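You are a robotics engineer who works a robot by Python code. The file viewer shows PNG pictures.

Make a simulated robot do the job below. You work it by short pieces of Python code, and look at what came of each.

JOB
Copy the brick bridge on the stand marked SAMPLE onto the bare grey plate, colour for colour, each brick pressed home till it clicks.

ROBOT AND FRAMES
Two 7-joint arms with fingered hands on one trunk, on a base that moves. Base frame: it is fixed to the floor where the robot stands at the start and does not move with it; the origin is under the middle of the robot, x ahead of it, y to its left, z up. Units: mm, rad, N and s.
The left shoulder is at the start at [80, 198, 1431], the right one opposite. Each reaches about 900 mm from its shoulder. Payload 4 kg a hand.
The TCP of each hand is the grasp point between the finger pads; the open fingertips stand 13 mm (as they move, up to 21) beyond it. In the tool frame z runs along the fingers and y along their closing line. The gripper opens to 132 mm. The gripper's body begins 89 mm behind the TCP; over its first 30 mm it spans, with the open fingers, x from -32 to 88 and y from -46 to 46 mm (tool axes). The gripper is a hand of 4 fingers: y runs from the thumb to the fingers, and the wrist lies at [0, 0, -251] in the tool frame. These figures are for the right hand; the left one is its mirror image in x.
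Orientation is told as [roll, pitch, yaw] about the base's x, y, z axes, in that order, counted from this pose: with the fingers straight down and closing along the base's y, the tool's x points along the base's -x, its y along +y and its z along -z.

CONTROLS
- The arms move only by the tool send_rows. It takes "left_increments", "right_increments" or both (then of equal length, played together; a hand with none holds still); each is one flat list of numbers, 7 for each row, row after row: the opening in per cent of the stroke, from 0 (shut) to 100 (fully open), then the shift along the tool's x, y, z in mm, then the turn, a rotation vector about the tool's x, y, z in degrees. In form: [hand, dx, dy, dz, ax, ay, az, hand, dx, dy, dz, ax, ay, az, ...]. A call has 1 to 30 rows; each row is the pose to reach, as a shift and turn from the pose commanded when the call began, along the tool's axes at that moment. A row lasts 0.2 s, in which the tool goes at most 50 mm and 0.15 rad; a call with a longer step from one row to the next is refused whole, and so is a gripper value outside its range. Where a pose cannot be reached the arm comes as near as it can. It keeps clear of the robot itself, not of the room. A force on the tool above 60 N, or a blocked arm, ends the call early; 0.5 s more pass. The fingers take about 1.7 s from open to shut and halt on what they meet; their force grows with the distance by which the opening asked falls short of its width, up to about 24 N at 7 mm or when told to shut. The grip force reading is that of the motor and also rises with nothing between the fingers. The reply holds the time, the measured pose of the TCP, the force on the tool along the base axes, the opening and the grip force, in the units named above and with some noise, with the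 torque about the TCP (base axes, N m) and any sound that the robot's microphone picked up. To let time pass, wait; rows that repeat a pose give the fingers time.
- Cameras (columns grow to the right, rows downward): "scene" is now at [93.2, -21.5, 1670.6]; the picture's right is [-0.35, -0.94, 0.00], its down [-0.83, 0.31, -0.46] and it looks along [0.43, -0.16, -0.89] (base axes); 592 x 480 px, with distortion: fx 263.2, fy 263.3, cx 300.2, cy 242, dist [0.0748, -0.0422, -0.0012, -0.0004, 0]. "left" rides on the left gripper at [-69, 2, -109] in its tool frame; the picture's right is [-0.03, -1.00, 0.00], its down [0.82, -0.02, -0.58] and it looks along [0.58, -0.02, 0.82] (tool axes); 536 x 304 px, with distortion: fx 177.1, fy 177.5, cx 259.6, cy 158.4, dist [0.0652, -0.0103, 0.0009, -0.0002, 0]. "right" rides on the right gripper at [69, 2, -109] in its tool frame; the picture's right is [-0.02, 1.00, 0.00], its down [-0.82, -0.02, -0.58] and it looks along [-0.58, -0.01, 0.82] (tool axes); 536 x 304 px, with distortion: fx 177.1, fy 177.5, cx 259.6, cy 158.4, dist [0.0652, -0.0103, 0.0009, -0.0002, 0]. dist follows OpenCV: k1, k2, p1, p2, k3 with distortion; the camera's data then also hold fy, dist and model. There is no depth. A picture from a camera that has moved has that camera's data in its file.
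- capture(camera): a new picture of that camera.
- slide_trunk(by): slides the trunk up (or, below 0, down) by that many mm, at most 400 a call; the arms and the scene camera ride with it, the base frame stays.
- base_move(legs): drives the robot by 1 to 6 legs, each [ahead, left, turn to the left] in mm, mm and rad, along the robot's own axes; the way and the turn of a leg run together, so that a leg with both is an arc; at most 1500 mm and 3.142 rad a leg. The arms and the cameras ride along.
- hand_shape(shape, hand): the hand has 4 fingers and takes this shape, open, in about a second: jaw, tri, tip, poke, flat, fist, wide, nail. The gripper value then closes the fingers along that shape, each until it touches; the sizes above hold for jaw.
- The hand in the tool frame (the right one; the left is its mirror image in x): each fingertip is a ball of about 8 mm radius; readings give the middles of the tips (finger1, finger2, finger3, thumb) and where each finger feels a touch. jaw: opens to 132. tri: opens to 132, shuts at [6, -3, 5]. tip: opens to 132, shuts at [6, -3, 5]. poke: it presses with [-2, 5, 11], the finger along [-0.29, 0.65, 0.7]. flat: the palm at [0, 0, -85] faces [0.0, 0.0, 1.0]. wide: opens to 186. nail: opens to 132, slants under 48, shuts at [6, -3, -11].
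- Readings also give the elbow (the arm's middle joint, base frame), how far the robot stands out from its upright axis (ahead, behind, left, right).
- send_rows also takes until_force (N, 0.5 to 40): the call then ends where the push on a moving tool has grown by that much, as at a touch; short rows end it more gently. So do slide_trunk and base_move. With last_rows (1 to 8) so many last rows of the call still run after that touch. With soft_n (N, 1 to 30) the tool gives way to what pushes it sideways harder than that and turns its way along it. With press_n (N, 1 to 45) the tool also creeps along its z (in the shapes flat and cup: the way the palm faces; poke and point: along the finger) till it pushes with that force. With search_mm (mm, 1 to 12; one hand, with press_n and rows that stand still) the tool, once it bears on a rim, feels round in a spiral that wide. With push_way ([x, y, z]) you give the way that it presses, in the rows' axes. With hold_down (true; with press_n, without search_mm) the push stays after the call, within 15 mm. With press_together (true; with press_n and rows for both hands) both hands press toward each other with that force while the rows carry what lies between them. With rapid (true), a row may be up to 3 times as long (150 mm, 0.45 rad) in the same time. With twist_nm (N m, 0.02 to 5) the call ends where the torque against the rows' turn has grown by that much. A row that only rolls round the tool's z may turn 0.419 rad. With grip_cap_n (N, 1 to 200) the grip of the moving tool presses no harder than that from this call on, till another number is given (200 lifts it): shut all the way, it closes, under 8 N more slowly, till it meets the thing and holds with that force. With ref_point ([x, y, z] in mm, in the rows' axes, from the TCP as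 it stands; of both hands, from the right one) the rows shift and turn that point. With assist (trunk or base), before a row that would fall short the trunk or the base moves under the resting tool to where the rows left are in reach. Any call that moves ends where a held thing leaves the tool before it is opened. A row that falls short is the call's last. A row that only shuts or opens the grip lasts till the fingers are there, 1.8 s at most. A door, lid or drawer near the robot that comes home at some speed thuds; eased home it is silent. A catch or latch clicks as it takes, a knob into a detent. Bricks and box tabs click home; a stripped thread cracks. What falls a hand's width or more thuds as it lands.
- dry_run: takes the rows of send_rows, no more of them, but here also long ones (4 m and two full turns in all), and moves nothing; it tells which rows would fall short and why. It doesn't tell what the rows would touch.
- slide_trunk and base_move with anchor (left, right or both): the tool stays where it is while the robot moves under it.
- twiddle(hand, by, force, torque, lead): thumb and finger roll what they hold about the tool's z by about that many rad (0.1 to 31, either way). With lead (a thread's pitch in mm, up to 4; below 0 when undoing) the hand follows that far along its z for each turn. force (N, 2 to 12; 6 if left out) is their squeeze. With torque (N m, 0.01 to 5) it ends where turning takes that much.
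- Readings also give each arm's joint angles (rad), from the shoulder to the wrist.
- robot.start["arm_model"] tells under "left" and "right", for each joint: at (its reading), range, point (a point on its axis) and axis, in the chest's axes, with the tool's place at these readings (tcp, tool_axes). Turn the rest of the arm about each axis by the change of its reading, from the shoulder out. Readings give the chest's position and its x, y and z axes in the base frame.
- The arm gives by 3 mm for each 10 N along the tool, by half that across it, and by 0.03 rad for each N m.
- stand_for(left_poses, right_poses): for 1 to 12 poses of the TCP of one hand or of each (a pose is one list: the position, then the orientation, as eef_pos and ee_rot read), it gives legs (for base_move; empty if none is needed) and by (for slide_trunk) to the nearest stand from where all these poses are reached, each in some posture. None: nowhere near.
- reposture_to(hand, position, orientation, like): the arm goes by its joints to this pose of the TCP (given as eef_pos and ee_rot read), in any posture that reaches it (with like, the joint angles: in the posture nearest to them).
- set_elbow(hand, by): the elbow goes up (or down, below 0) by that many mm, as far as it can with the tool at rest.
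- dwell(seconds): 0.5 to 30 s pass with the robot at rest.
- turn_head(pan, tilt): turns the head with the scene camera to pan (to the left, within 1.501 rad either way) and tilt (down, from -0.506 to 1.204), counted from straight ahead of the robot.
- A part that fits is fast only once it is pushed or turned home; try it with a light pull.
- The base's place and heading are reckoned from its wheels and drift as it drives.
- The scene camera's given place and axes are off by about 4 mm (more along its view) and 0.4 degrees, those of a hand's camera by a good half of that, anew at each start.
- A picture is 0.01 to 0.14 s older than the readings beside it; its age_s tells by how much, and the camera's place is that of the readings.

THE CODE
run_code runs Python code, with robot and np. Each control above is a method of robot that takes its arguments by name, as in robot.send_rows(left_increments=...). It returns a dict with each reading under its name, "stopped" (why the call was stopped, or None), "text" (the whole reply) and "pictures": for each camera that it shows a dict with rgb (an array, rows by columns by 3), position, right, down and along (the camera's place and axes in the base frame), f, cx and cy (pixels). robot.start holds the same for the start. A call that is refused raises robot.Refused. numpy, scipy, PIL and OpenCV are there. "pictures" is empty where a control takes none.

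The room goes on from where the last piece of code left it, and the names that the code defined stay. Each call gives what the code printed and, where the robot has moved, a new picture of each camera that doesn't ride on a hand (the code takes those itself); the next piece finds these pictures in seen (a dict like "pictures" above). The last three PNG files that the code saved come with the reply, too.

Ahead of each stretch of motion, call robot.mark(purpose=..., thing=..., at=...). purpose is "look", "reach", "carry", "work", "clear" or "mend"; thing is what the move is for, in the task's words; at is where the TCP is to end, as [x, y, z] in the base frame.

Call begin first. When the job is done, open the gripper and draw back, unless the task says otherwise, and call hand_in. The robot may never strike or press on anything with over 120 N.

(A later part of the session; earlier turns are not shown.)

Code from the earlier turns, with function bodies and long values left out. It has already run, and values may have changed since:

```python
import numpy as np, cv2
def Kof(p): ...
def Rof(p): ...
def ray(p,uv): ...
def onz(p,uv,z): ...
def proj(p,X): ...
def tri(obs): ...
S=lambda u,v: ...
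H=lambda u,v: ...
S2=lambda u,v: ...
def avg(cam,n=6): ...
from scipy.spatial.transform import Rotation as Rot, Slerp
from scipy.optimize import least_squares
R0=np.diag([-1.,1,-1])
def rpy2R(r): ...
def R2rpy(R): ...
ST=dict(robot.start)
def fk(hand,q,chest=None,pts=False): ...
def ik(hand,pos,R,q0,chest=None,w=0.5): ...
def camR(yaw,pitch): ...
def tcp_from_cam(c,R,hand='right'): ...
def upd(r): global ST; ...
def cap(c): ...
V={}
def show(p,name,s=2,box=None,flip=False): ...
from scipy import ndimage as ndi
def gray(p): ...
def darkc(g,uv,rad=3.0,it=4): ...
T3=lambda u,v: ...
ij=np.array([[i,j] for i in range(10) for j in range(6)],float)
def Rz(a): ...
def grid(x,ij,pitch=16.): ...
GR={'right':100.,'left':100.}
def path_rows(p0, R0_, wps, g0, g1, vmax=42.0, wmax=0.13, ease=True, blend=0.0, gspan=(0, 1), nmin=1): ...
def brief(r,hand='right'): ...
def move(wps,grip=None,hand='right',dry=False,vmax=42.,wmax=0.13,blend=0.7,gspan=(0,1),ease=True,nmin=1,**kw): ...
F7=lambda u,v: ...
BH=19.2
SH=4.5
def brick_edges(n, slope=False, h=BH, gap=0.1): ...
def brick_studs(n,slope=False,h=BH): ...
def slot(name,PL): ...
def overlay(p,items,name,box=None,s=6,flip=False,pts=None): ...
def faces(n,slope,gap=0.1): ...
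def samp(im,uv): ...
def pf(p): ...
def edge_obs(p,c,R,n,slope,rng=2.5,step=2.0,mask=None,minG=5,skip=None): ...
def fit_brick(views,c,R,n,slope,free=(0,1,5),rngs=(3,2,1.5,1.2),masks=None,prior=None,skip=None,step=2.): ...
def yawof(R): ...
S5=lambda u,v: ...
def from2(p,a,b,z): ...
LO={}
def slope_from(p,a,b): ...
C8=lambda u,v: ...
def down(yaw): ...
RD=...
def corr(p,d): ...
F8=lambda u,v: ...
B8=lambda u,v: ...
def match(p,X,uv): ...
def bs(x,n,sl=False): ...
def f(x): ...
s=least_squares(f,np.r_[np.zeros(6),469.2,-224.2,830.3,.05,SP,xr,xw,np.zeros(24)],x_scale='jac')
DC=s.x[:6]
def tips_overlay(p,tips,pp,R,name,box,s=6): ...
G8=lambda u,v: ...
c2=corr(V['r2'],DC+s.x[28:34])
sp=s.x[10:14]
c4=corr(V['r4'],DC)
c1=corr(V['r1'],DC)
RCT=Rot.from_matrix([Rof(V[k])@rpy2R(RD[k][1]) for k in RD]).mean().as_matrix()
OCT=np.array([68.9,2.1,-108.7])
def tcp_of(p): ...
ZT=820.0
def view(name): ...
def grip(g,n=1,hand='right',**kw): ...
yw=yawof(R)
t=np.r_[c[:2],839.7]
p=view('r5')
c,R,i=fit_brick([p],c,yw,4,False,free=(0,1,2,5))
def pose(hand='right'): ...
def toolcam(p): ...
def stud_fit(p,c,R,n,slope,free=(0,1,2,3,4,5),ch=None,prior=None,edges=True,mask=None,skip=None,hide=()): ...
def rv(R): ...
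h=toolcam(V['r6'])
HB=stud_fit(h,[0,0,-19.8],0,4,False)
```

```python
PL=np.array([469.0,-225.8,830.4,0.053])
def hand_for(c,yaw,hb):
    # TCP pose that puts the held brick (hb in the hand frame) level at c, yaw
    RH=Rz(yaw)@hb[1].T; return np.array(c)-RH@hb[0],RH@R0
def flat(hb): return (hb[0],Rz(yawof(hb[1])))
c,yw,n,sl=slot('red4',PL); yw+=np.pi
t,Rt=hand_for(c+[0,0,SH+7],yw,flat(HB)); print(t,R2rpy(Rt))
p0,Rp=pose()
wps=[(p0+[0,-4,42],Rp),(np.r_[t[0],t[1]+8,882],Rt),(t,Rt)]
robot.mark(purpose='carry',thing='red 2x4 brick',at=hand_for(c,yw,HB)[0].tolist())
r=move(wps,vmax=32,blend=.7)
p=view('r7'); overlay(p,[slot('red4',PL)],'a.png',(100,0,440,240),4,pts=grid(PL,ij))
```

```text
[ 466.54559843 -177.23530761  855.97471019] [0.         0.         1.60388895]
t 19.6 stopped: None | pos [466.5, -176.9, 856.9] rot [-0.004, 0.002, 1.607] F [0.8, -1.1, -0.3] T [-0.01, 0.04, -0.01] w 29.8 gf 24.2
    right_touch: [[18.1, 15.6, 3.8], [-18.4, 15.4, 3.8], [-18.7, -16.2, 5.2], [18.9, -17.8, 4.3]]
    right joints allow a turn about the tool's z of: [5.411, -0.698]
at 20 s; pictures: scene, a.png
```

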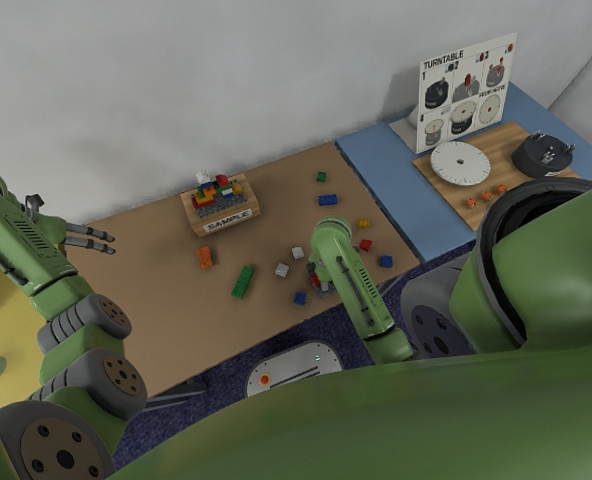

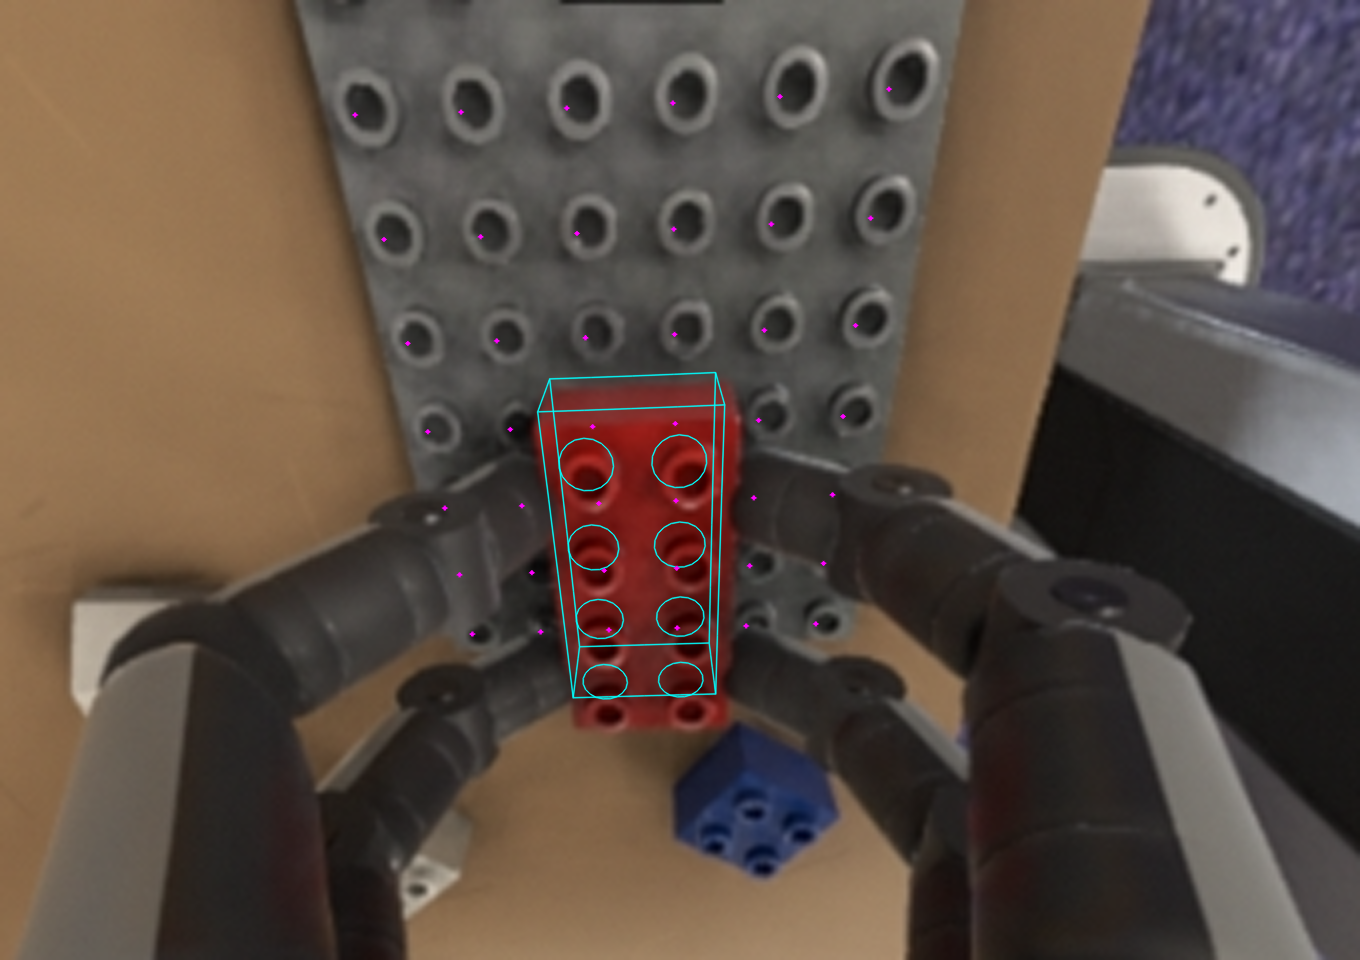

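```python
def plate_in_H(name,ijs,PLg=None,verbose=True):
    # 6-dof pose of the plate (stud-top centre) in the hand frame, from stud holes
    h=toolcam(V[name]); pt,Rt=tcp_of(V[name]); RH=Rt@R0; PLg=PL if PLg is None else PLg
    c0=RH.T@(PLg[:3]-pt); R00=RH.T@Rz(PLg[3]); ijs=np.array(ijs,float)
    L=np.c_[(ijs[:,1]-2.5)*16,(4.5-ijs[:,0])*16,0*ijs[:,0]-0.3]
    g=gray(h); x=np.zeros(6)
    un=lambda x:(c0+x[:3],Rot.from_rotvec(x[3:]).as_matrix()@R00)
    # coarse shift by the darkness under the predicted holes
    gs=ndi.gaussian_filter(g,1.5)-ndi.gaussian_filter(g,4); best=None
    for dx in np.arange(-5,5.1,.5):
        for dy in np.arange(-5,5.1,.5):
            u=proj(h,L@R00.T+c0+[dx,dy,0]); v=ndi.map_coordinates(gs,[u[:,1],u[:,0]],order=1,mode='nearest').sum()
            if best is None or v<best[0]: best=(v,dx,dy)
    x[:2]=best[1:]
    for it in range(3):
        c,R=un(x); X=L@R.T+c; u0=proj(h,X); d=(X-h['position'])@h['along']
        uv=np.array([darkc(g,u,3.6*h['f']/dd) for u,dd in zip(u0,d)])
        def f(x):
            c,R=un(x); return np.r_[(proj(h,L@R.T+c)-uv).ravel(),x[3:5]/.004*.15]
        s=least_squares(f,x,loss='cauchy',f_scale=.3,x_scale=[1,1,1,.01,.01,.01]); x=s.x
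    c,R=un(x)
    if verbose: print('plate in base',np.round(pt+RH@c,2),rv(RH@R),'res',np.round(np.abs(s.fun[:-2]).mean(),2),np.round(np.abs(s.fun[:-2]).max(),2))
    return c,R
def slot_in_H(name,pc,flip):
    c,yw,n,sl=slot(name,[0,0,0,0]); return pc[0]+pc[1]@c,pc[1]@Rz(yw+(np.pi if flip else 0))
def report(hb,tg):
    d=tg[1].T@(hb[0]-tg[0]); print('brick from its seat (seat axes)',np.round(d,2),'turn',rv(tg[1].T@hb[1])); return d
h=toolcam(V['r7']); HB=stud_fit(h,*HB[:2],4,False); print(np.round(HB[0],2),rv(HB[1]),HB[2])
pc=plate_in_H('r7',[(i,j) for i in (4,5,6) for j in range(6)]+[(3,0),(3,5),(3,1),(0,0),(0,5)])
tg=slot_in_H('red4',pc,True); report(HB,tg)
print(pose()[0],tcp_of(V['r7'])[0])
```

```text
[ -0.81   0.2  -18.13] [-0.0145 -0.0023  0.0143] [  0.14   0.19 112.  ]
plate in base [ 466.6  -227.07  832.05] [ 0.0067 -0.0021  0.0534] res 0.12 0.42
brick from its seat (seat axes) [-0.77 -1.37 11.  ] turn [-0.0156  0.0077 -0.0019]
[ 466.01642953 -177.95203929  856.94381335] [ 465.53285905 -179.00407859  856.9876267 ]
at 20 s; pictures: none, as the robot has not moved
```

```python
def moveH(d,dyaw=0.,n=2,grip_=None,tilt=(0,0),**kw):
    # a small step given in the hand frame
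    g=GR['right'] if grip_ is None else grip_
    dt=R0@np.array(d,float); rt=np.degrees(R0@np.array([tilt[0],tilt[1],dyaw]))
    rows=[[g,*(dt*f),*(rt*f)] for f in np.linspace(0,1,n+1)[1:]]
    r=upd(robot.send_rows(right_increments=[float(x) for x in np.ravel(rows)],**kw)); GR['right']=g; brief(r); return r
def correction(hb,tg,above,off=(0,0)):
    # step in the hand frame that puts the brick's top over its seat, 'above' mm high
    top=np.array([0,0,14.])
    dy=yawof(tg[1]@hb[1].T); b=Rz(dy)@(hb[0]+hb[1]@top)
    return tg[0]+tg[1]@(top+[off[0],off[1],above])-b,dy
d,dy=correction(HB,tg,5.5); print(d,dy)
r=moveH(d,dy)
view('r8');h=toolcam(V['r8']); HB=stud_fit(h,*HB[:2],4,False); print(np.round(HB[0],2),rv(HB[1]),HB[2])
PL=np.array([467.3,-226.0,831.6,0.053])
pc=plate_in_H('r8',[(i,j) for i in (4,5,6) for j in range(6)]+[(3,0),(3,5),(0,0)])
tg=slot_in_H('red4',pc,True); report(HB,tg); print(correction(HB,tg,5.5))
overlay(h,[(tg[0],tg[1],4,False)],'a.png',(160,0,370,200),5,pts=grid(np.zeros(4),ij)@pc[1].T+pc[0])
```

```text
[ 0.69707795  1.16810025 -5.48672707] 0.0020216042242294646
t 20.4 stopped: None | pos [464.2, -176.7, 850.9] rot [-0.004, 0.004, 1.607] F [-0.2, -0.5, -1.2] T [0.0, 0.0, 0.0] w 29.8 gf 24.3
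    right_touch: [[17.1, 15.3, 3.7], [-19.3, 15.2, 4.3], [-17.9, -16.3, 4.6], [18.7, -17.7, 4.1]]
    right joints allow a turn about the tool's z of: [5.411, -0.698]
[ -0.65   0.   -18.29] [-0.0248 -0.0059  0.0127] [  0.13   0.18 112.  ]
plate in base [ 467.31 -227.17  832.9 ] [ 0.0029 -0.0041  0.05  ] res 0.15 0.56
brick from its seat (seat axes) [ 0.11 -0.12  4.96] turn [-0.0242  0.0035 -0.0026]
(array([-0.16262512, -0.21688986,  0.5476736 ]), np.float64(0.0028235355005567985))
at 20 s; pictures: scene, a.png
```

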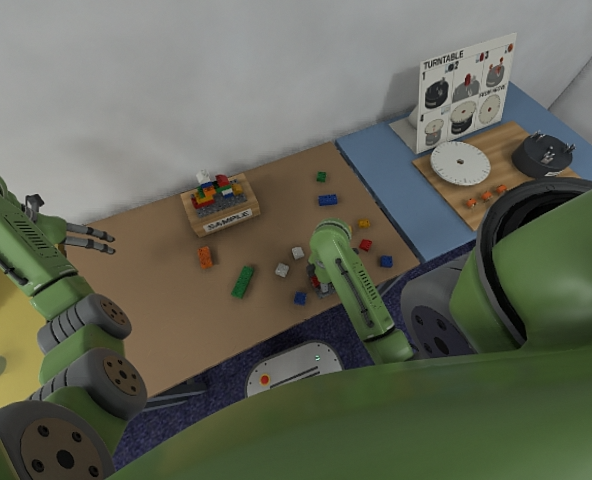

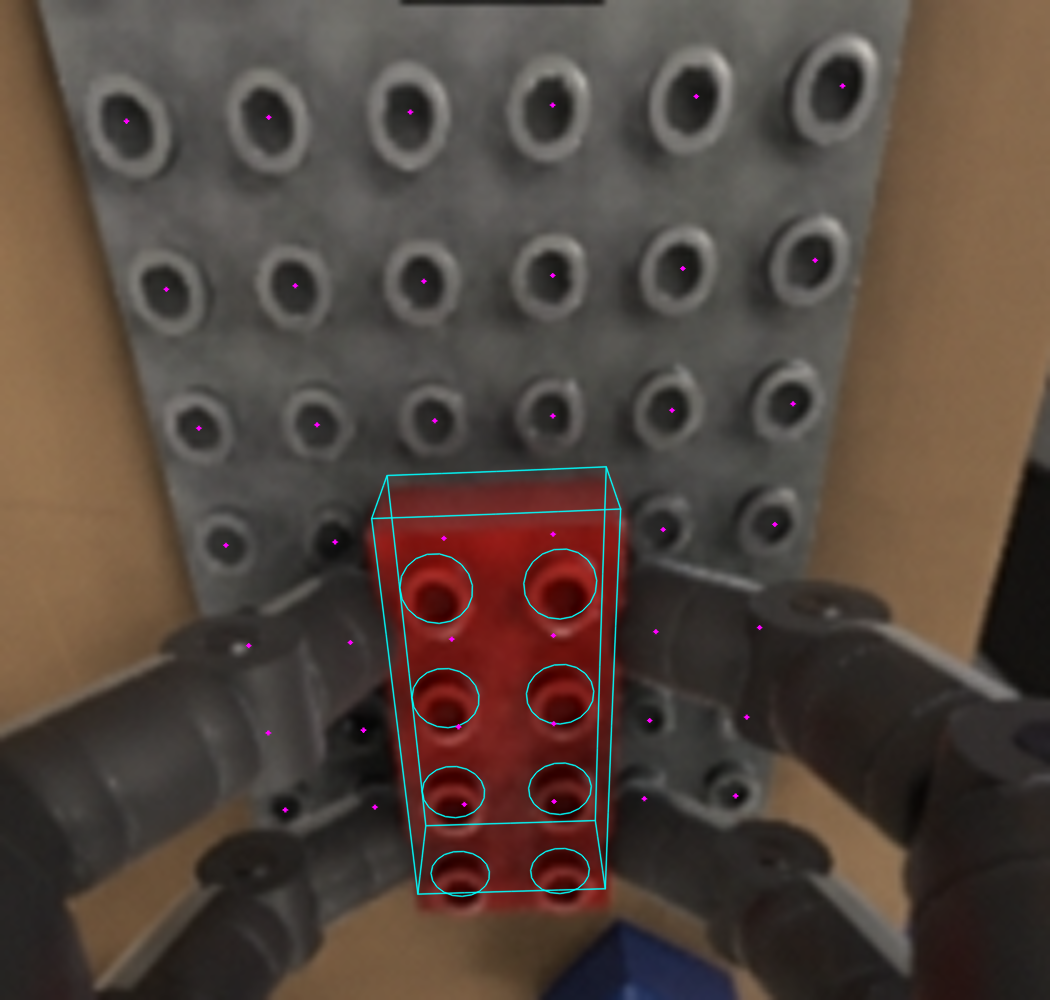

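```python
robot.mark(purpose='work',thing='red 2x4 brick',at=(pose()[0]-[0,0,5]).tolist())
r=grip(0,3,press_n=25,search_mm=2)
print(r['text'])
view('r9');h=toolcam(V['r9']); HB2=stud_fit(h,*HB[:2],4,False); print(np.round(HB2[0],2),rv(HB2[1]),HB2[2])
pc=plate_in_H('r9',[(i,j) for i in (4,5,6) for j in range(6)]+[(3,0),(3,5),(0,0)])
tg=slot_in_H('red4',pc,True); report(HB2,tg)
overlay(h,[(tg[0],tg[1],4,False)],'a.png',(160,0,370,200),5,pts=grid(np.zeros(4),ij)@pc[1].T+pc[0])
```

```text
t 37.4 stopped: None | pos [465.3, -174.9, 848.3] rot [-0.005, 0.007, 1.604] F [-1.6, 0.0, 4.8] T [0.0, 0.04, 0.01] w 29.7 gf 23.8
    right_mean force: [-0.53, -0.11, 4.62]
    right_touch: [[18.5, 14.7, 4.7], [-18.3, 15.7, 2.7], [-18.0, -16.2, 4.1], [17.5, -15.6, 3.8]]
    right joints allow a turn about the tool's z of: [5.411, -0.698]
    the right tool went since the first touch: [0.0, 1.5, -1.0]
   tips [[18.1, 19.5, 3.8], [-18.3, 19.9, 3.8], [-17.0, -20.1, 4.8], [17.9, -21.2, 4.3]]
time: 37.4
left_eef_pos: [699.4, 400.7, 986.6]
left_ee_rot: [-0.001, 0.004, -0.002]
left_contact_force: [0.5, 0.5, -0.3]
left_mean force: [-0.02, 0.03, 0.05]
left_wrist_torque: [0.02, 0.01, 0.0]
left_width: 131.8
left_gripper_force: 0.0
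left_shape: jaw
left_fingertips: [[-17.6, 74.4, 5.0], [17.9, 74.4, 5.6], [18.3, -73.9, 5.3], [-18.6, -74.2, 4.1]]
left_joint angles: [0.405, 0.515, 0.251, 1.299, 1.826, 2.883, 2.99]
left_elbow: [434.3, 286.3, 1126.4]
right_eef_pos: [465.3, -174.9, 848.3]
right_ee_rot: [-0.005, 0.007, 1.604]
right_contact_force: [-1.6, 0.0, 4.8]
right_mean force: [-0.53, -0.11, 4.62]
right_wrist_torque: [0.0, 0.04, 0.01]
right_width: 29.7
right_gripper_force: 23.8
right_shape: jaw
right_fingertips: [[18.1, 19.5, 3.8], [-18.3, 19.9, 3.8], [-17.0, -20.1, 4.8], [17.9, -21.2, 4.3]]
right_touch: [[18.5, 14.7, 4.7], [-18.3, 15.7, 2.7], [-18.0, -16.2, 4.1], [17.5, -15.6, 3.8]]
right_joint angles: [-0.093, -0.724, 0.75, 1.742, 0.771, -2.197, -2.309]
right_elbow: [158.5, -204.6, 1075.0]
right joints allow a turn about the tool's z of: [5.411, -0.698]
the right tool went since the first touch: [0.0, 1.5, -1.0]
trunk travel left (down, up): [-777.0, 63.0]
robot x, y, heading: [147.6, 1.8, 0.001]
stands out: [645.0, 275.0, 483.0, 275.0]
chest position: [148.8, 2.3, 1368.1]
chest axes: [[1.0, -0.0006, -0.0009], [0.0006, 1.0, -0.001], [0.0009, 0.001, 1.0]]
head pan, tilt: [-0.358, 1.096]
[ -0.56   0.24 -17.91] [-0.0244 -0.0087  0.0145] [  0.14   0.19 113.  ]
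plate in base [ 467.7  -226.18  832.08] [ 0.0088 -0.0031  0.0543] res 0.14 0.7
brick from its seat (seat axes) [ 0.69 -0.82  2.03] turn [-0.0271  0.0059 -0.0049]
at 37 s; pictures: scene, a.png
```

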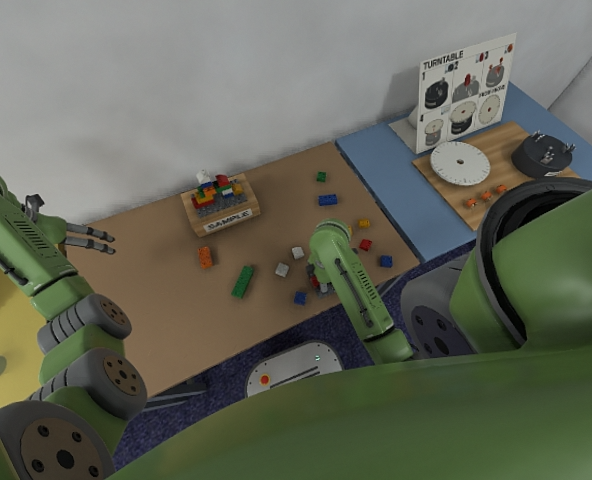

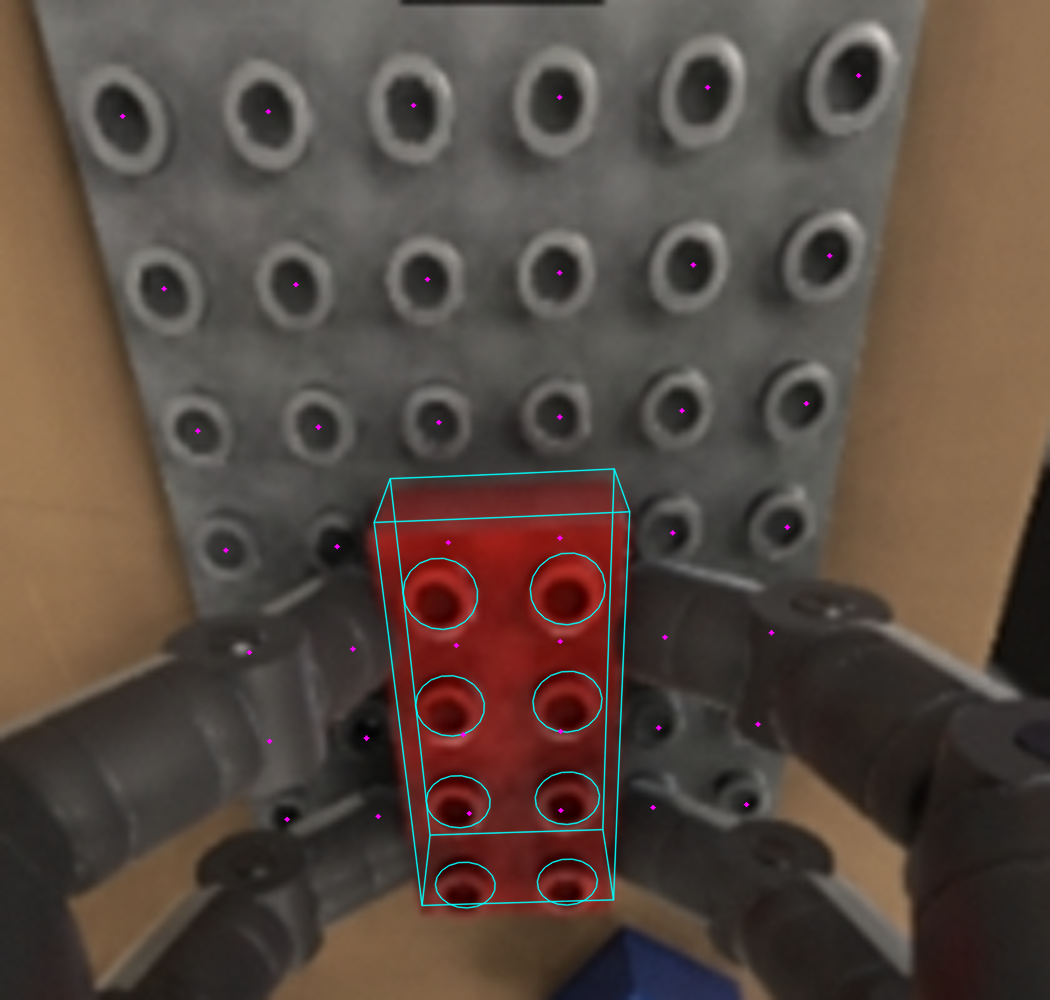

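```python
d,dy=correction(HB2,tg,2.0); print(d,dy)
dt=R0@np.array([d[0],d[1],0])
r=upd(robot.send_rows(right_increments=[0,float(dt[0]),float(dt[1]),0,0,0,0]*7,press_n=28)); brief(r); print(r['right_fingertips'])
view('r10');h=toolcam(V['r10']); HB2=stud_fit(h,*HB[:2],4,False); print(np.round(HB2[0],2),rv(HB2[1]),HB2[2])
pc=plate_in_H('r10',[(i,j) for i in (4,5,6) for j in range(6)]+[(3,0),(3,5),(0,0)])
tg=slot_in_H('red4',pc,True); report(HB2,tg)
overlay(h,[(tg[0],tg[1],4,False)],'a.png',(160,0,370,200),5,pts=grid(np.zeros(4),ij)@pc[1].T+pc[0])
```

```text
[-0.77366001  0.43142915 -0.03421607] 0.005223468817478017
t 38.9 stopped: None | pos [466.8, -175.1, 843.5] rot [-0.013, 0.005, 1.604] F [-4.1, 1.6, 27.8] T [0.02, 0.13, -0.06] w 30.2 gf 23.9
    right_mean force: [-3.19, 0.8, 23.83]
    right_touch: [[17.9, 14.9, 3.9], [-19.3, 15.8, 4.5], [-17.7, -15.4, 3.3], [17.8, -15.1, 3.9]]
    right joints allow a turn about the tool's z of: [5.411, -0.698]
    heard: click
[[18.1, 19.5, 3.8], [-17.7, 20.9, 3.4], [-17.0, -20.1, 4.8], [17.9, -21.2, 4.3]]
[ -0.4    0.57 -16.89] [-0.0137 -0.0122  0.0165] [  0.15   0.19 119.  ]
plate in base [ 466.71 -225.44  832.05] [ 0.0054 -0.0004  0.0546] res 0.2 1.42
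brick from its seat (seat axes) [ 0.75 -0.78 -0.88] turn [-0.0242 -0.0004 -0.0027]
at 39 s; pictures: scene, a.png
```

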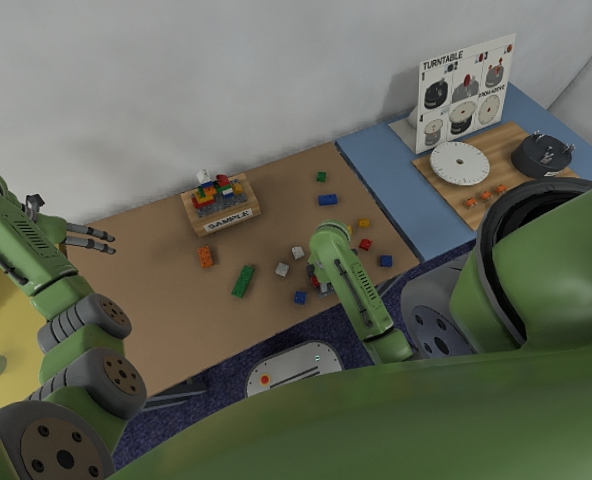

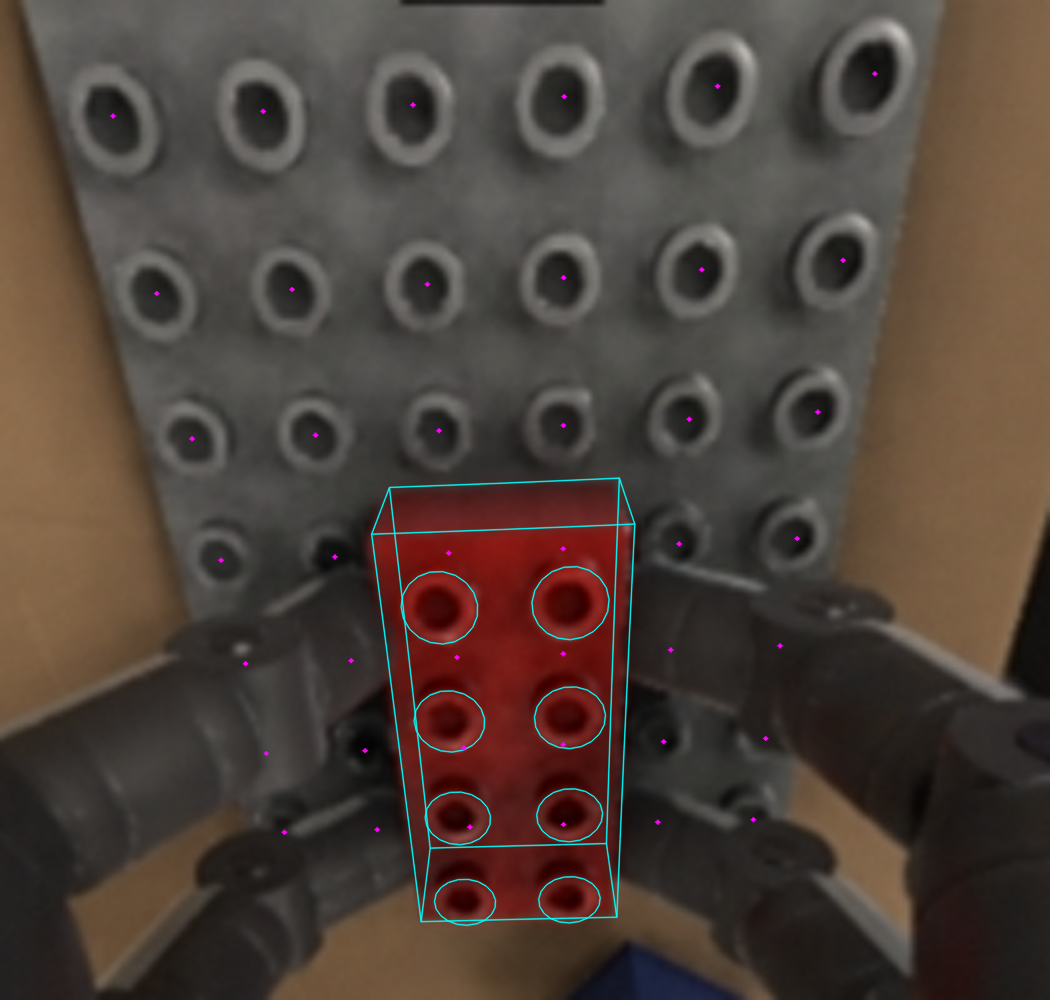

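```python
def pull(mm):
    r=upd(robot.send_rows(right_increments=[0,0,0,-mm*.65,0,0,0]+[0,0,0,-mm,0,0,0]*3)); brief(r); return r
r=pull(9.5)
view('r11');h=toolcam(V['r11']); HB2=stud_fit(h,*HB[:2],4,False); print(np.round(HB2[0],2),rv(HB2[1]),HB2[2])
pc=plate_in_H('r11',[(i,j) for i in (4,5,6) for j in range(6)]+[(3,0),(3,5)])
tg=slot_in_H('red4',pc,True); report(HB2,tg)
```

```text
t 39.8 stopped: None | pos [464.0, -175.6, 844.8] rot [-0.006, 0.003, 1.602] F [2.3, 0.6, 5.3] T [-0.02, 0.03, -0.01] w 29.7 gf 24.2
    right_mean force: [0.31, 0.68, 6.3]
    right_touch: [[18.3, 14.7, 3.7], [-19.4, 16.1, 3.8], [-18.5, -15.5, 3.1], [17.5, -17.7, 3.1]]
    right joints allow a turn about the tool's z of: [5.411, -0.698]
[ -0.51   0.1  -17.64] [-0.0266 -0.0119  0.0177] [  0.18   0.21 113.  ]
plate in base [ 466.49 -225.52  832.05] [ 0.0022 -0.0028  0.0547] res 0.13 0.71
brick from its seat (seat axes) [ 0.68 -0.88 -0.6 ] turn [-0.0312 -0.0046 -0.0028]
at 40 s; pictures: scene
```

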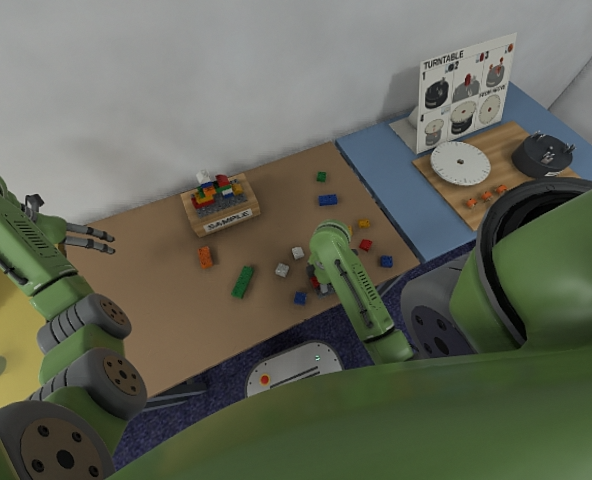

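```python
r=pull(4.3)
view('r12');h=toolcam(V['r12']); HB2=stud_fit(h,*HB[:2],4,False); print(np.round(HB2[0],2),rv(HB2[1]),HB2[2])
pc=plate_in_H('r12',[(i,j) for i in (4,5,6) for j in range(6)]+[(3,0),(3,5)])
tg=slot_in_H('red4',pc,True); report(HB2,tg)
c,R,i=fit_brick([corr(V['r7'],DC)],[437.3,-93.4,ZT],1.058,2,False); print(c,yawof(R),i)
```

```text
t 40.7 stopped: None | pos [463.7, -175.9, 846.7] rot [-0.004, 0.004, 1.605] F [-0.1, -0.2, -0.8] T [0.02, 0.01, 0.01] w 29.9 gf 24.5
    right_mean force: [0.07, -0.42, -0.52]
    right_touch: [[18.0, 14.9, 4.4], [-18.5, 16.4, 3.9], [-18.1, -16.2, 4.3], [18.2, -16.9, 3.5]]
    right joints allow a turn about the tool's z of: [5.411, -0.698]
[ -0.47   0.07 -17.9 ] [-0.0309 -0.0154  0.0179] [  0.14   0.18 114.  ]
plate in base [ 465.96 -227.6   833.57] [ 0.0043 -0.0008  0.0552] res 0.14 0.64
brick from its seat (seat axes) [ 0.69 -0.9  -0.39] turn [-0.0335 -0.0076 -0.0036]
[437.21466368 -89.28761612 820.        ] 0.9955369619507567 (49, 0.18)
at 41 s; pictures: scene
```

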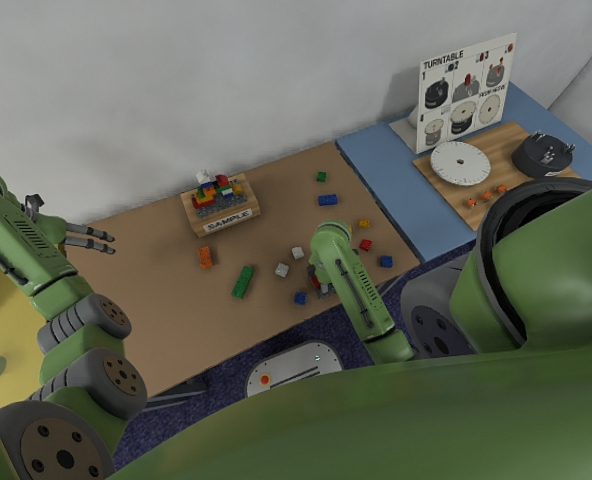

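```python
def release(drop,g=36):
    p0,_=pose(); robot.mark(purpose='clear',thing=CUR,at=(p0+[0,0,25]).tolist())
    rows=([[0,0,0,drop,0,0,0]] if drop else [])+[[g,0,0,drop,0,0,0]]
    return rows
def go(pre,wps,grip,gspan=(0,1),vmax=42.,wmax=0.13,blend=.7,dry=False,**kw):
    p0,Rr=pose(); g0=pre[-1][0] if pre else GR['right']
    rows,poses=path_rows(p0,Rr,wps,g0,grip,vmax,wmax,True,blend,gspan)
    rows=np.vstack([np.array(pre,float).reshape(-1,7),rows]); arg=[float(x) for x in rows.ravel()]
    t=robot.dry_run(right_increments=arg)['text']
    if dry or 'every row is in reach' not in t: print(len(rows),t); return
    r=upd(robot.send_rows(right_increments=arg,**kw)); GR['right']=grip; brief(r); return r
CUR='red 2x4 brick'
LO['y3']=(np.array([597.8,-311.5,ZT]),1.298,3,False)
c,yw=LO['y3'][:2]; p0,Rp=pose()
pre=release(1.6)
r=upd(robot.send_rows(right_increments=[float(x) for x in np.ravel(pre)])); GR['right']=36; brief(r)
CUR='yellow 2x3 brick'; robot.mark(purpose='reach',thing=CUR,at=[c[0],c[1],ZT+20])
r=go([],[(p0+[0,0,42],Rp),(np.r_[c[:2],878],down(yw))],42,vmax=36)
p=view('y1'); fb=stud_fit(p,c,yw,3,False,free=(0,1,2,5)); print(fb[0],yawof(fb[1]),fb[2],pose()[0],tcp_of(V['y1'])[0])
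overlay(p,[(fb[0],fb[1],3,False)],'a.png',None,3)
```

```text
t 42.0 stopped: None | pos [463.9, -176.0, 844.5] rot [-0.004, 0.004, 1.606] F [0.0, 0.0, 1.3] T [-0.02, -0.05, -0.01] w 47.3 gf 0.0
    right joints allow a turn about the tool's z of: [5.411, -0.698]
t 44.8 stopped: None | pos [598.4, -312.5, 876.2] rot [0.001, -0.006, 1.3] F [-0.7, 1.1, -0.5] T [0.0, 0.0, -0.02] w 55.3 gf 0.0
    right joints allow a turn about the tool's z of: [5.585, -0.698]
[ 595.51981683 -312.08309018  819.06084759] 1.2914010540614314 [  0.16   0.21 105.  ] [ 598.11718022 -312.96995686  875.92819553] [ 597.83436044 -313.43991372  875.65639106]
at 45 s; pictures: scene, a.png
```

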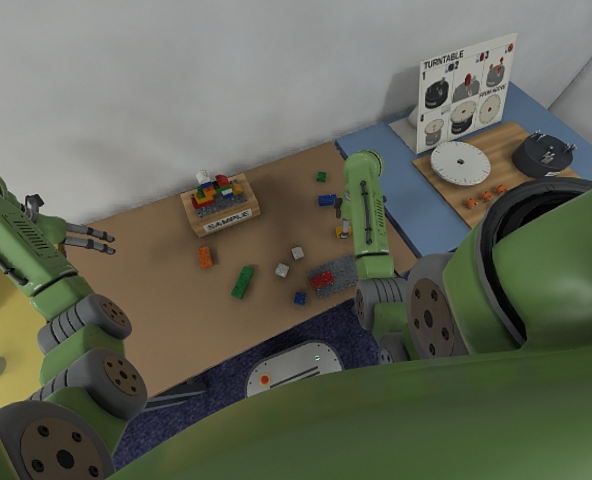

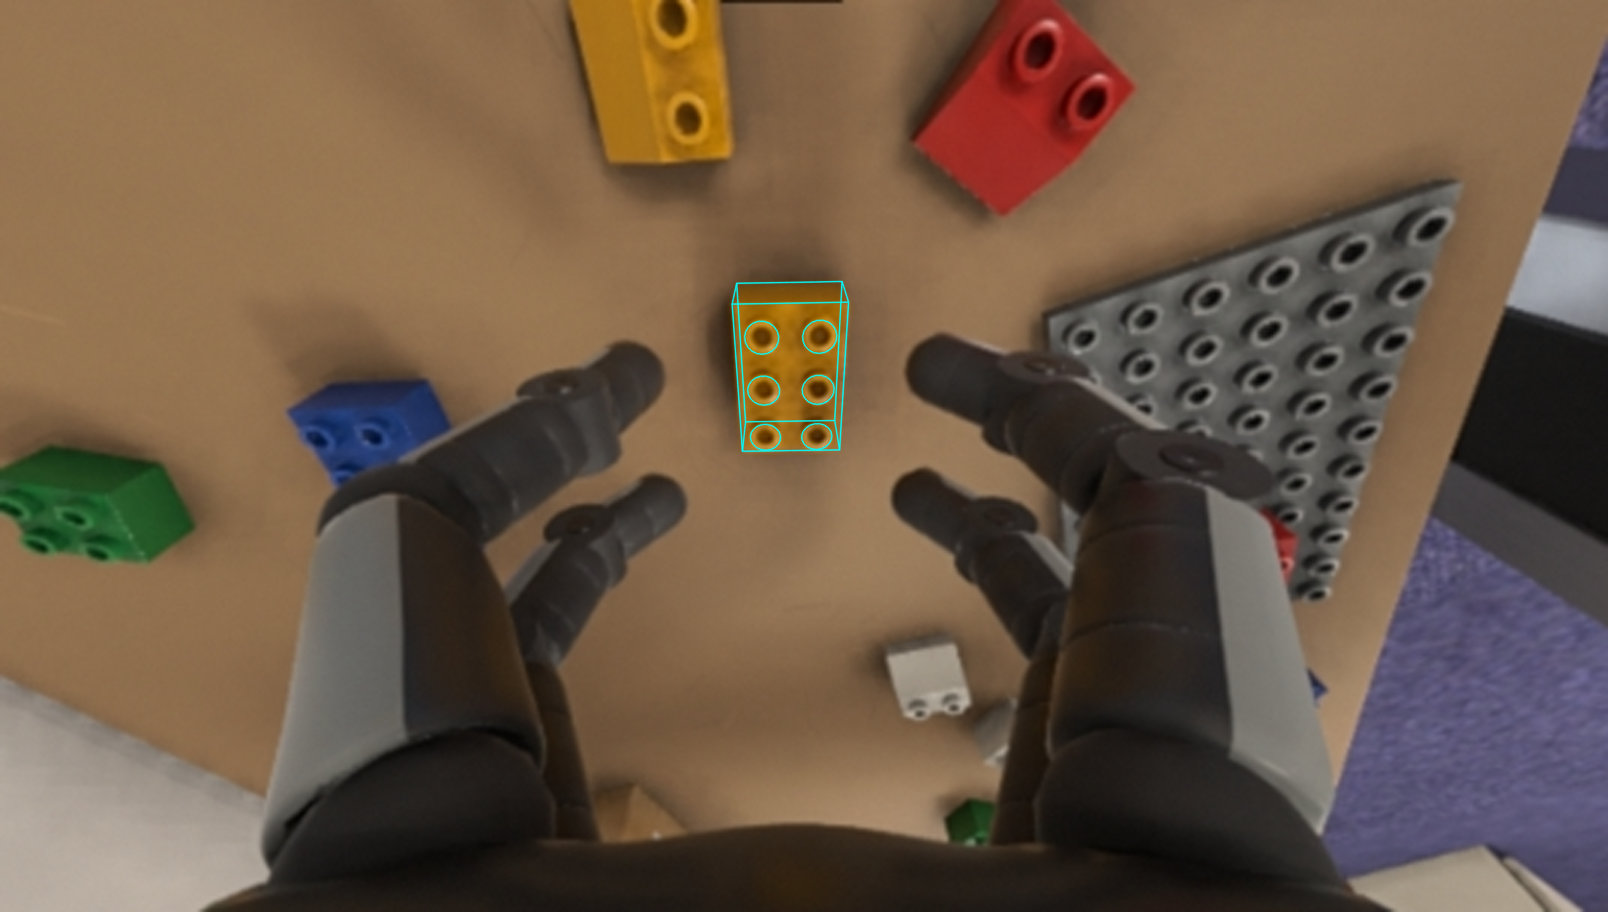

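```python
def grasp(name,fb,at=(0,0,-18.5),gmid=36,hyaw=0.,vmax=20):
    # fb: the brick in the base frame as seen in picture 'name'; 'at': where it is to sit in the hand frame
    p0,Rr=tcp_of(V[name]); RH=Rz(yawof(fb[1])-hyaw); t=fb[0]-RH@np.array(at,float)
    rows,_=path_rows(p0,Rr,[(t,RH@R0)],GR['right'],gmid,vmax,.13,True,0)
    last=rows[-1].copy(); last[0]=0; rows=np.vstack([rows,last])
    r=upd(robot.send_rows(right_increments=[float(x) for x in rows.ravel()])); GR['right']=0; brief(r); print('   tips',r['right_fingertips']); return r
r=grasp('y1',fb,(0,0,-18.8),38)
view('y2');h=toolcam(V['y2']); HB=stud_fit(h,[0,0,-18],0,3,False); print(np.round(HB[0],2),rv(HB[1]),HB[2])
overlay(h,[(HB[0],HB[1],3,False)],'a.png',(160,70,370,230),6)
```

```text
t 47.6 stopped: None | pos [596.2, -310.2, 839.5] rot [0.004, 0.0, 1.293] F [-0.3, 0.0, 0.5] T [0.01, -0.02, 0.01] w 29.0 gf 24.2
    right_touch: [[18.0, 15.9, 4.0], [-18.1, 15.5, 4.7], [-18.1, -16.4, 4.2], [17.9, -16.3, 5.2]]
    right joints allow a turn about the tool's z of: [5.585, -0.698]
   tips [[17.3, 21.1, 3.9], [-17.9, 20.1, 3.9], [-18.0, -21.3, 4.1], [18.1, -19.5, 3.5]]
[ -0.59   0.83 -17.86] [-0.0208 -0.0086 -0.0132] [ 0.17  0.1  94.  ]
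at 48 s; pictures: scene, a.png
```

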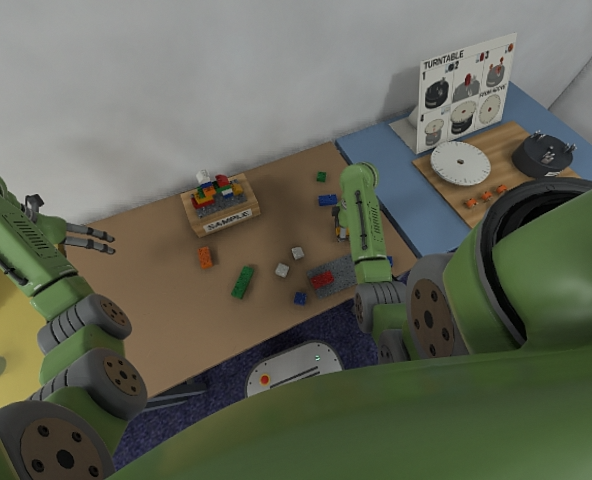

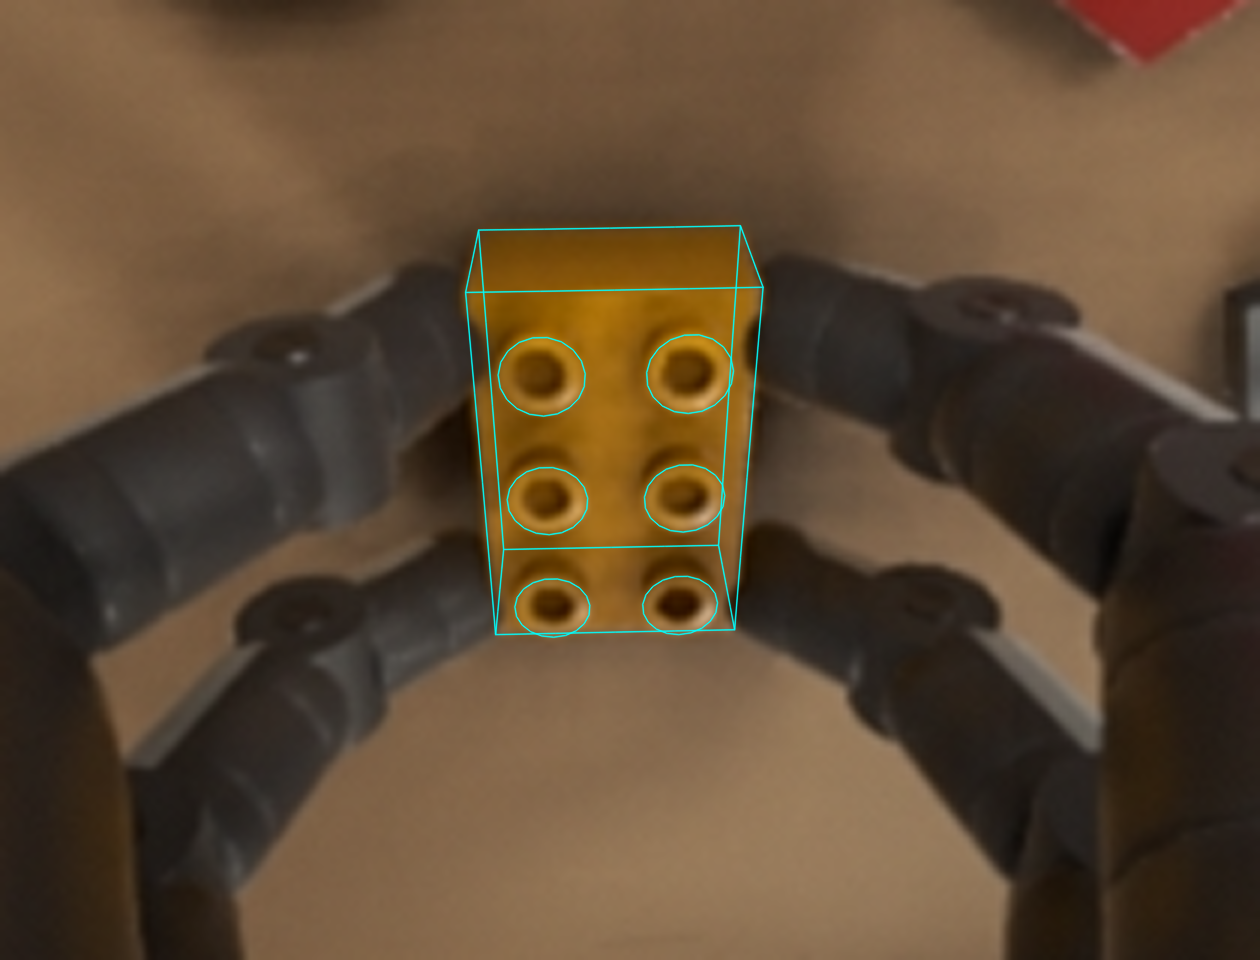

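```python
PLACED=['red4']; PL=np.array([466.6,-226.0,831.6,0.0545])
def occl(cam,X,c,R,n,m=1.5):
    o=R.T@(cam-c); Q=(X-c)@R; lo=np.array([-n*8-m,-16-m,0]);hi=np.array([n*8+m,16+m,BH+SH])
    d=o-Q; d[np.abs(d)<1e-9]=1e-9; t1=(lo-Q)/d;t2=(hi-Q)/d
    a=np.minimum(t1,t2).max(1);b=np.maximum(t1,t2).min(1); return (b>np.maximum(a,0))&(a<1)
def plate_auto(name,held=None,verbose=True):
    h=toolcam(V[name]); pt,Rt=tcp_of(V[name]); RH=Rt@R0
    c0=RH.T@(PL[:3]-pt); R00=RH.T@Rz(PL[3]); L=grid(np.zeros(4),ij); X=L@R00.T+c0; cam=np.array(h['position'])
    ok=np.ones(60,bool)
    for b in PLACED:
        cb,Rb=slot_in_H(b,(c0,R00),False); ok&=~occl(cam,X,cb,Rb,slot(b,PL)[2],3.5)
    if held is not None: ok&=~occl(cam,X,held[0],held[1],held[2],3.5)
    u=proj(h,X); ok&=(u[:,0]>8)&(u[:,0]<527)&(u[:,1]>10)&(u[:,1]<270)
    g=gray(h); rgb=h['rgb'].astype(float); sat=(rgb.max(2)-rgb.min(2))/(rgb.max(2)+1)
    th=np.linspace(0,2*np.pi,12,endpoint=False); ring=np.c_[np.cos(th),np.sin(th),0*th]
    def score(X):
        a=proj(h,(X[:,None]+ring*3.9).reshape(-1,3)); b=proj(h,(X[:,None]+ring*1.2).reshape(-1,3))
        A=ndi.map_coordinates(g,[a[:,1],a[:,0]],order=1,mode='nearest').reshape(len(X),-1);B=ndi.map_coordinates(g,[b[:,1],b[:,0]],order=1,mode='nearest').reshape(len(X),-1)
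        Sa=ndi.map_coordinates(sat,[a[:,1],a[:,0]],order=1,mode='nearest').reshape(len(X),-1)
        return np.percentile(A,15,axis=1)/(B.mean(1)+5),A.mean(1)/(B.mean(1)+5),Sa.max(1)
    best=max(((np.clip(score(X[ok]+[dx,dy,0])[1],1,2.2).sum(),dx,dy) for dx in np.arange(-6,6.1,.5) for dy in np.arange(-6,6.1,.5)))
    s1,s2,s3=score(X+[best[1],best[2],0]); ok&=(s1>1.08)&(s2>1.3)&(s3<.35)
    sh=RH@np.array([best[1],best[2],0])
    pc=plate_in_H(name,ij[ok],PL+np.r_[sh,0],verbose)
    if verbose: print('  studs used',ok.sum())
    return pc[0],pc[1],ij[ok]
def carry(name,HB,flip,above=10,lift=None,off=(0,0,0),via=None,vmax=34):
    c,yw,n,sl=slot(name,PL); yw+=np.pi*flip
    t,Rt=hand_for(c+[0,0,above]+np.array(off),yw,flat(HB)); p0,Rp=pose()
    top=max(t[2]+14,880) if lift is None else lift
    dirn=np.r_[(t-p0)[:2],0]; dirn/=np.linalg.norm(dirn)
    wps=[(p0+[0,0,min(top-p0[2],48)]+dirn*4,Rp)]+(via or [])+[(np.r_[t[:2],top]-dirn*6,Rt),(t,Rt)]
    robot.mark(purpose='carry',thing=CUR,at=(t-[0,0,above]).tolist())
    return go([],wps,0,vmax=vmax)
def measure(vn,name,HB,flip,img='a.png',box=(130,0,400,220),prior=None,**kw):
    view(vn); h=toolcam(V[vn]); n,sl=slot(name,PL)[2:]
    hb=stud_fit(h,HB[0],HB[1],n,sl,prior=prior,**kw); print('in hand',np.round(hb[0],2),rv(hb[1]),hb[2])
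    pc=plate_auto(vn,(hb[0],hb[1],n)); tg=slot_in_H(name,pc,flip); report(hb,tg)
    if img: overlay(h,[(tg[0],tg[1],n,sl),(hb[0],hb[1],n,sl,(255,255,255))],img,box,5,pts=grid(np.zeros(4),pc[2])@pc[1].T+pc[0])
    return hb,pc,tg
r=carry('y3',HB,True)
HB,pc,tg=measure('y3','y3',HB,True)
```

```text
t 49.9 stopped: None | pos [465.3, -184.8, 873.6] rot [-0.001, -0.001, 1.638] F [0.5, -0.2, -0.4] T [-0.04, 0.01, -0.02] w 29.0 gf 24.1
    right_touch: [[18.2, 16.0, 4.2], [-18.1, 15.9, 4.2], [-17.9, -15.8, 5.0], [18.1, -15.7, 3.7]]
    right joints allow a turn about the tool's z of: [5.411, -0.873]
in hand [ -0.79   0.83 -17.9 ] [-0.0173  0.0098 -0.0153] [ 0.19  0.11 92.  ]
plate in base [ 467.34 -226.31  830.28] [ 0.0044 -0.0013  0.0528] res 0.12 0.32
  studs used 22
brick from its seat (seat axes) [ 0.09 -1.98  8.89] turn [-0.0163  0.0133 -0.0001]
at 50 s; pictures: scene, a.png
```

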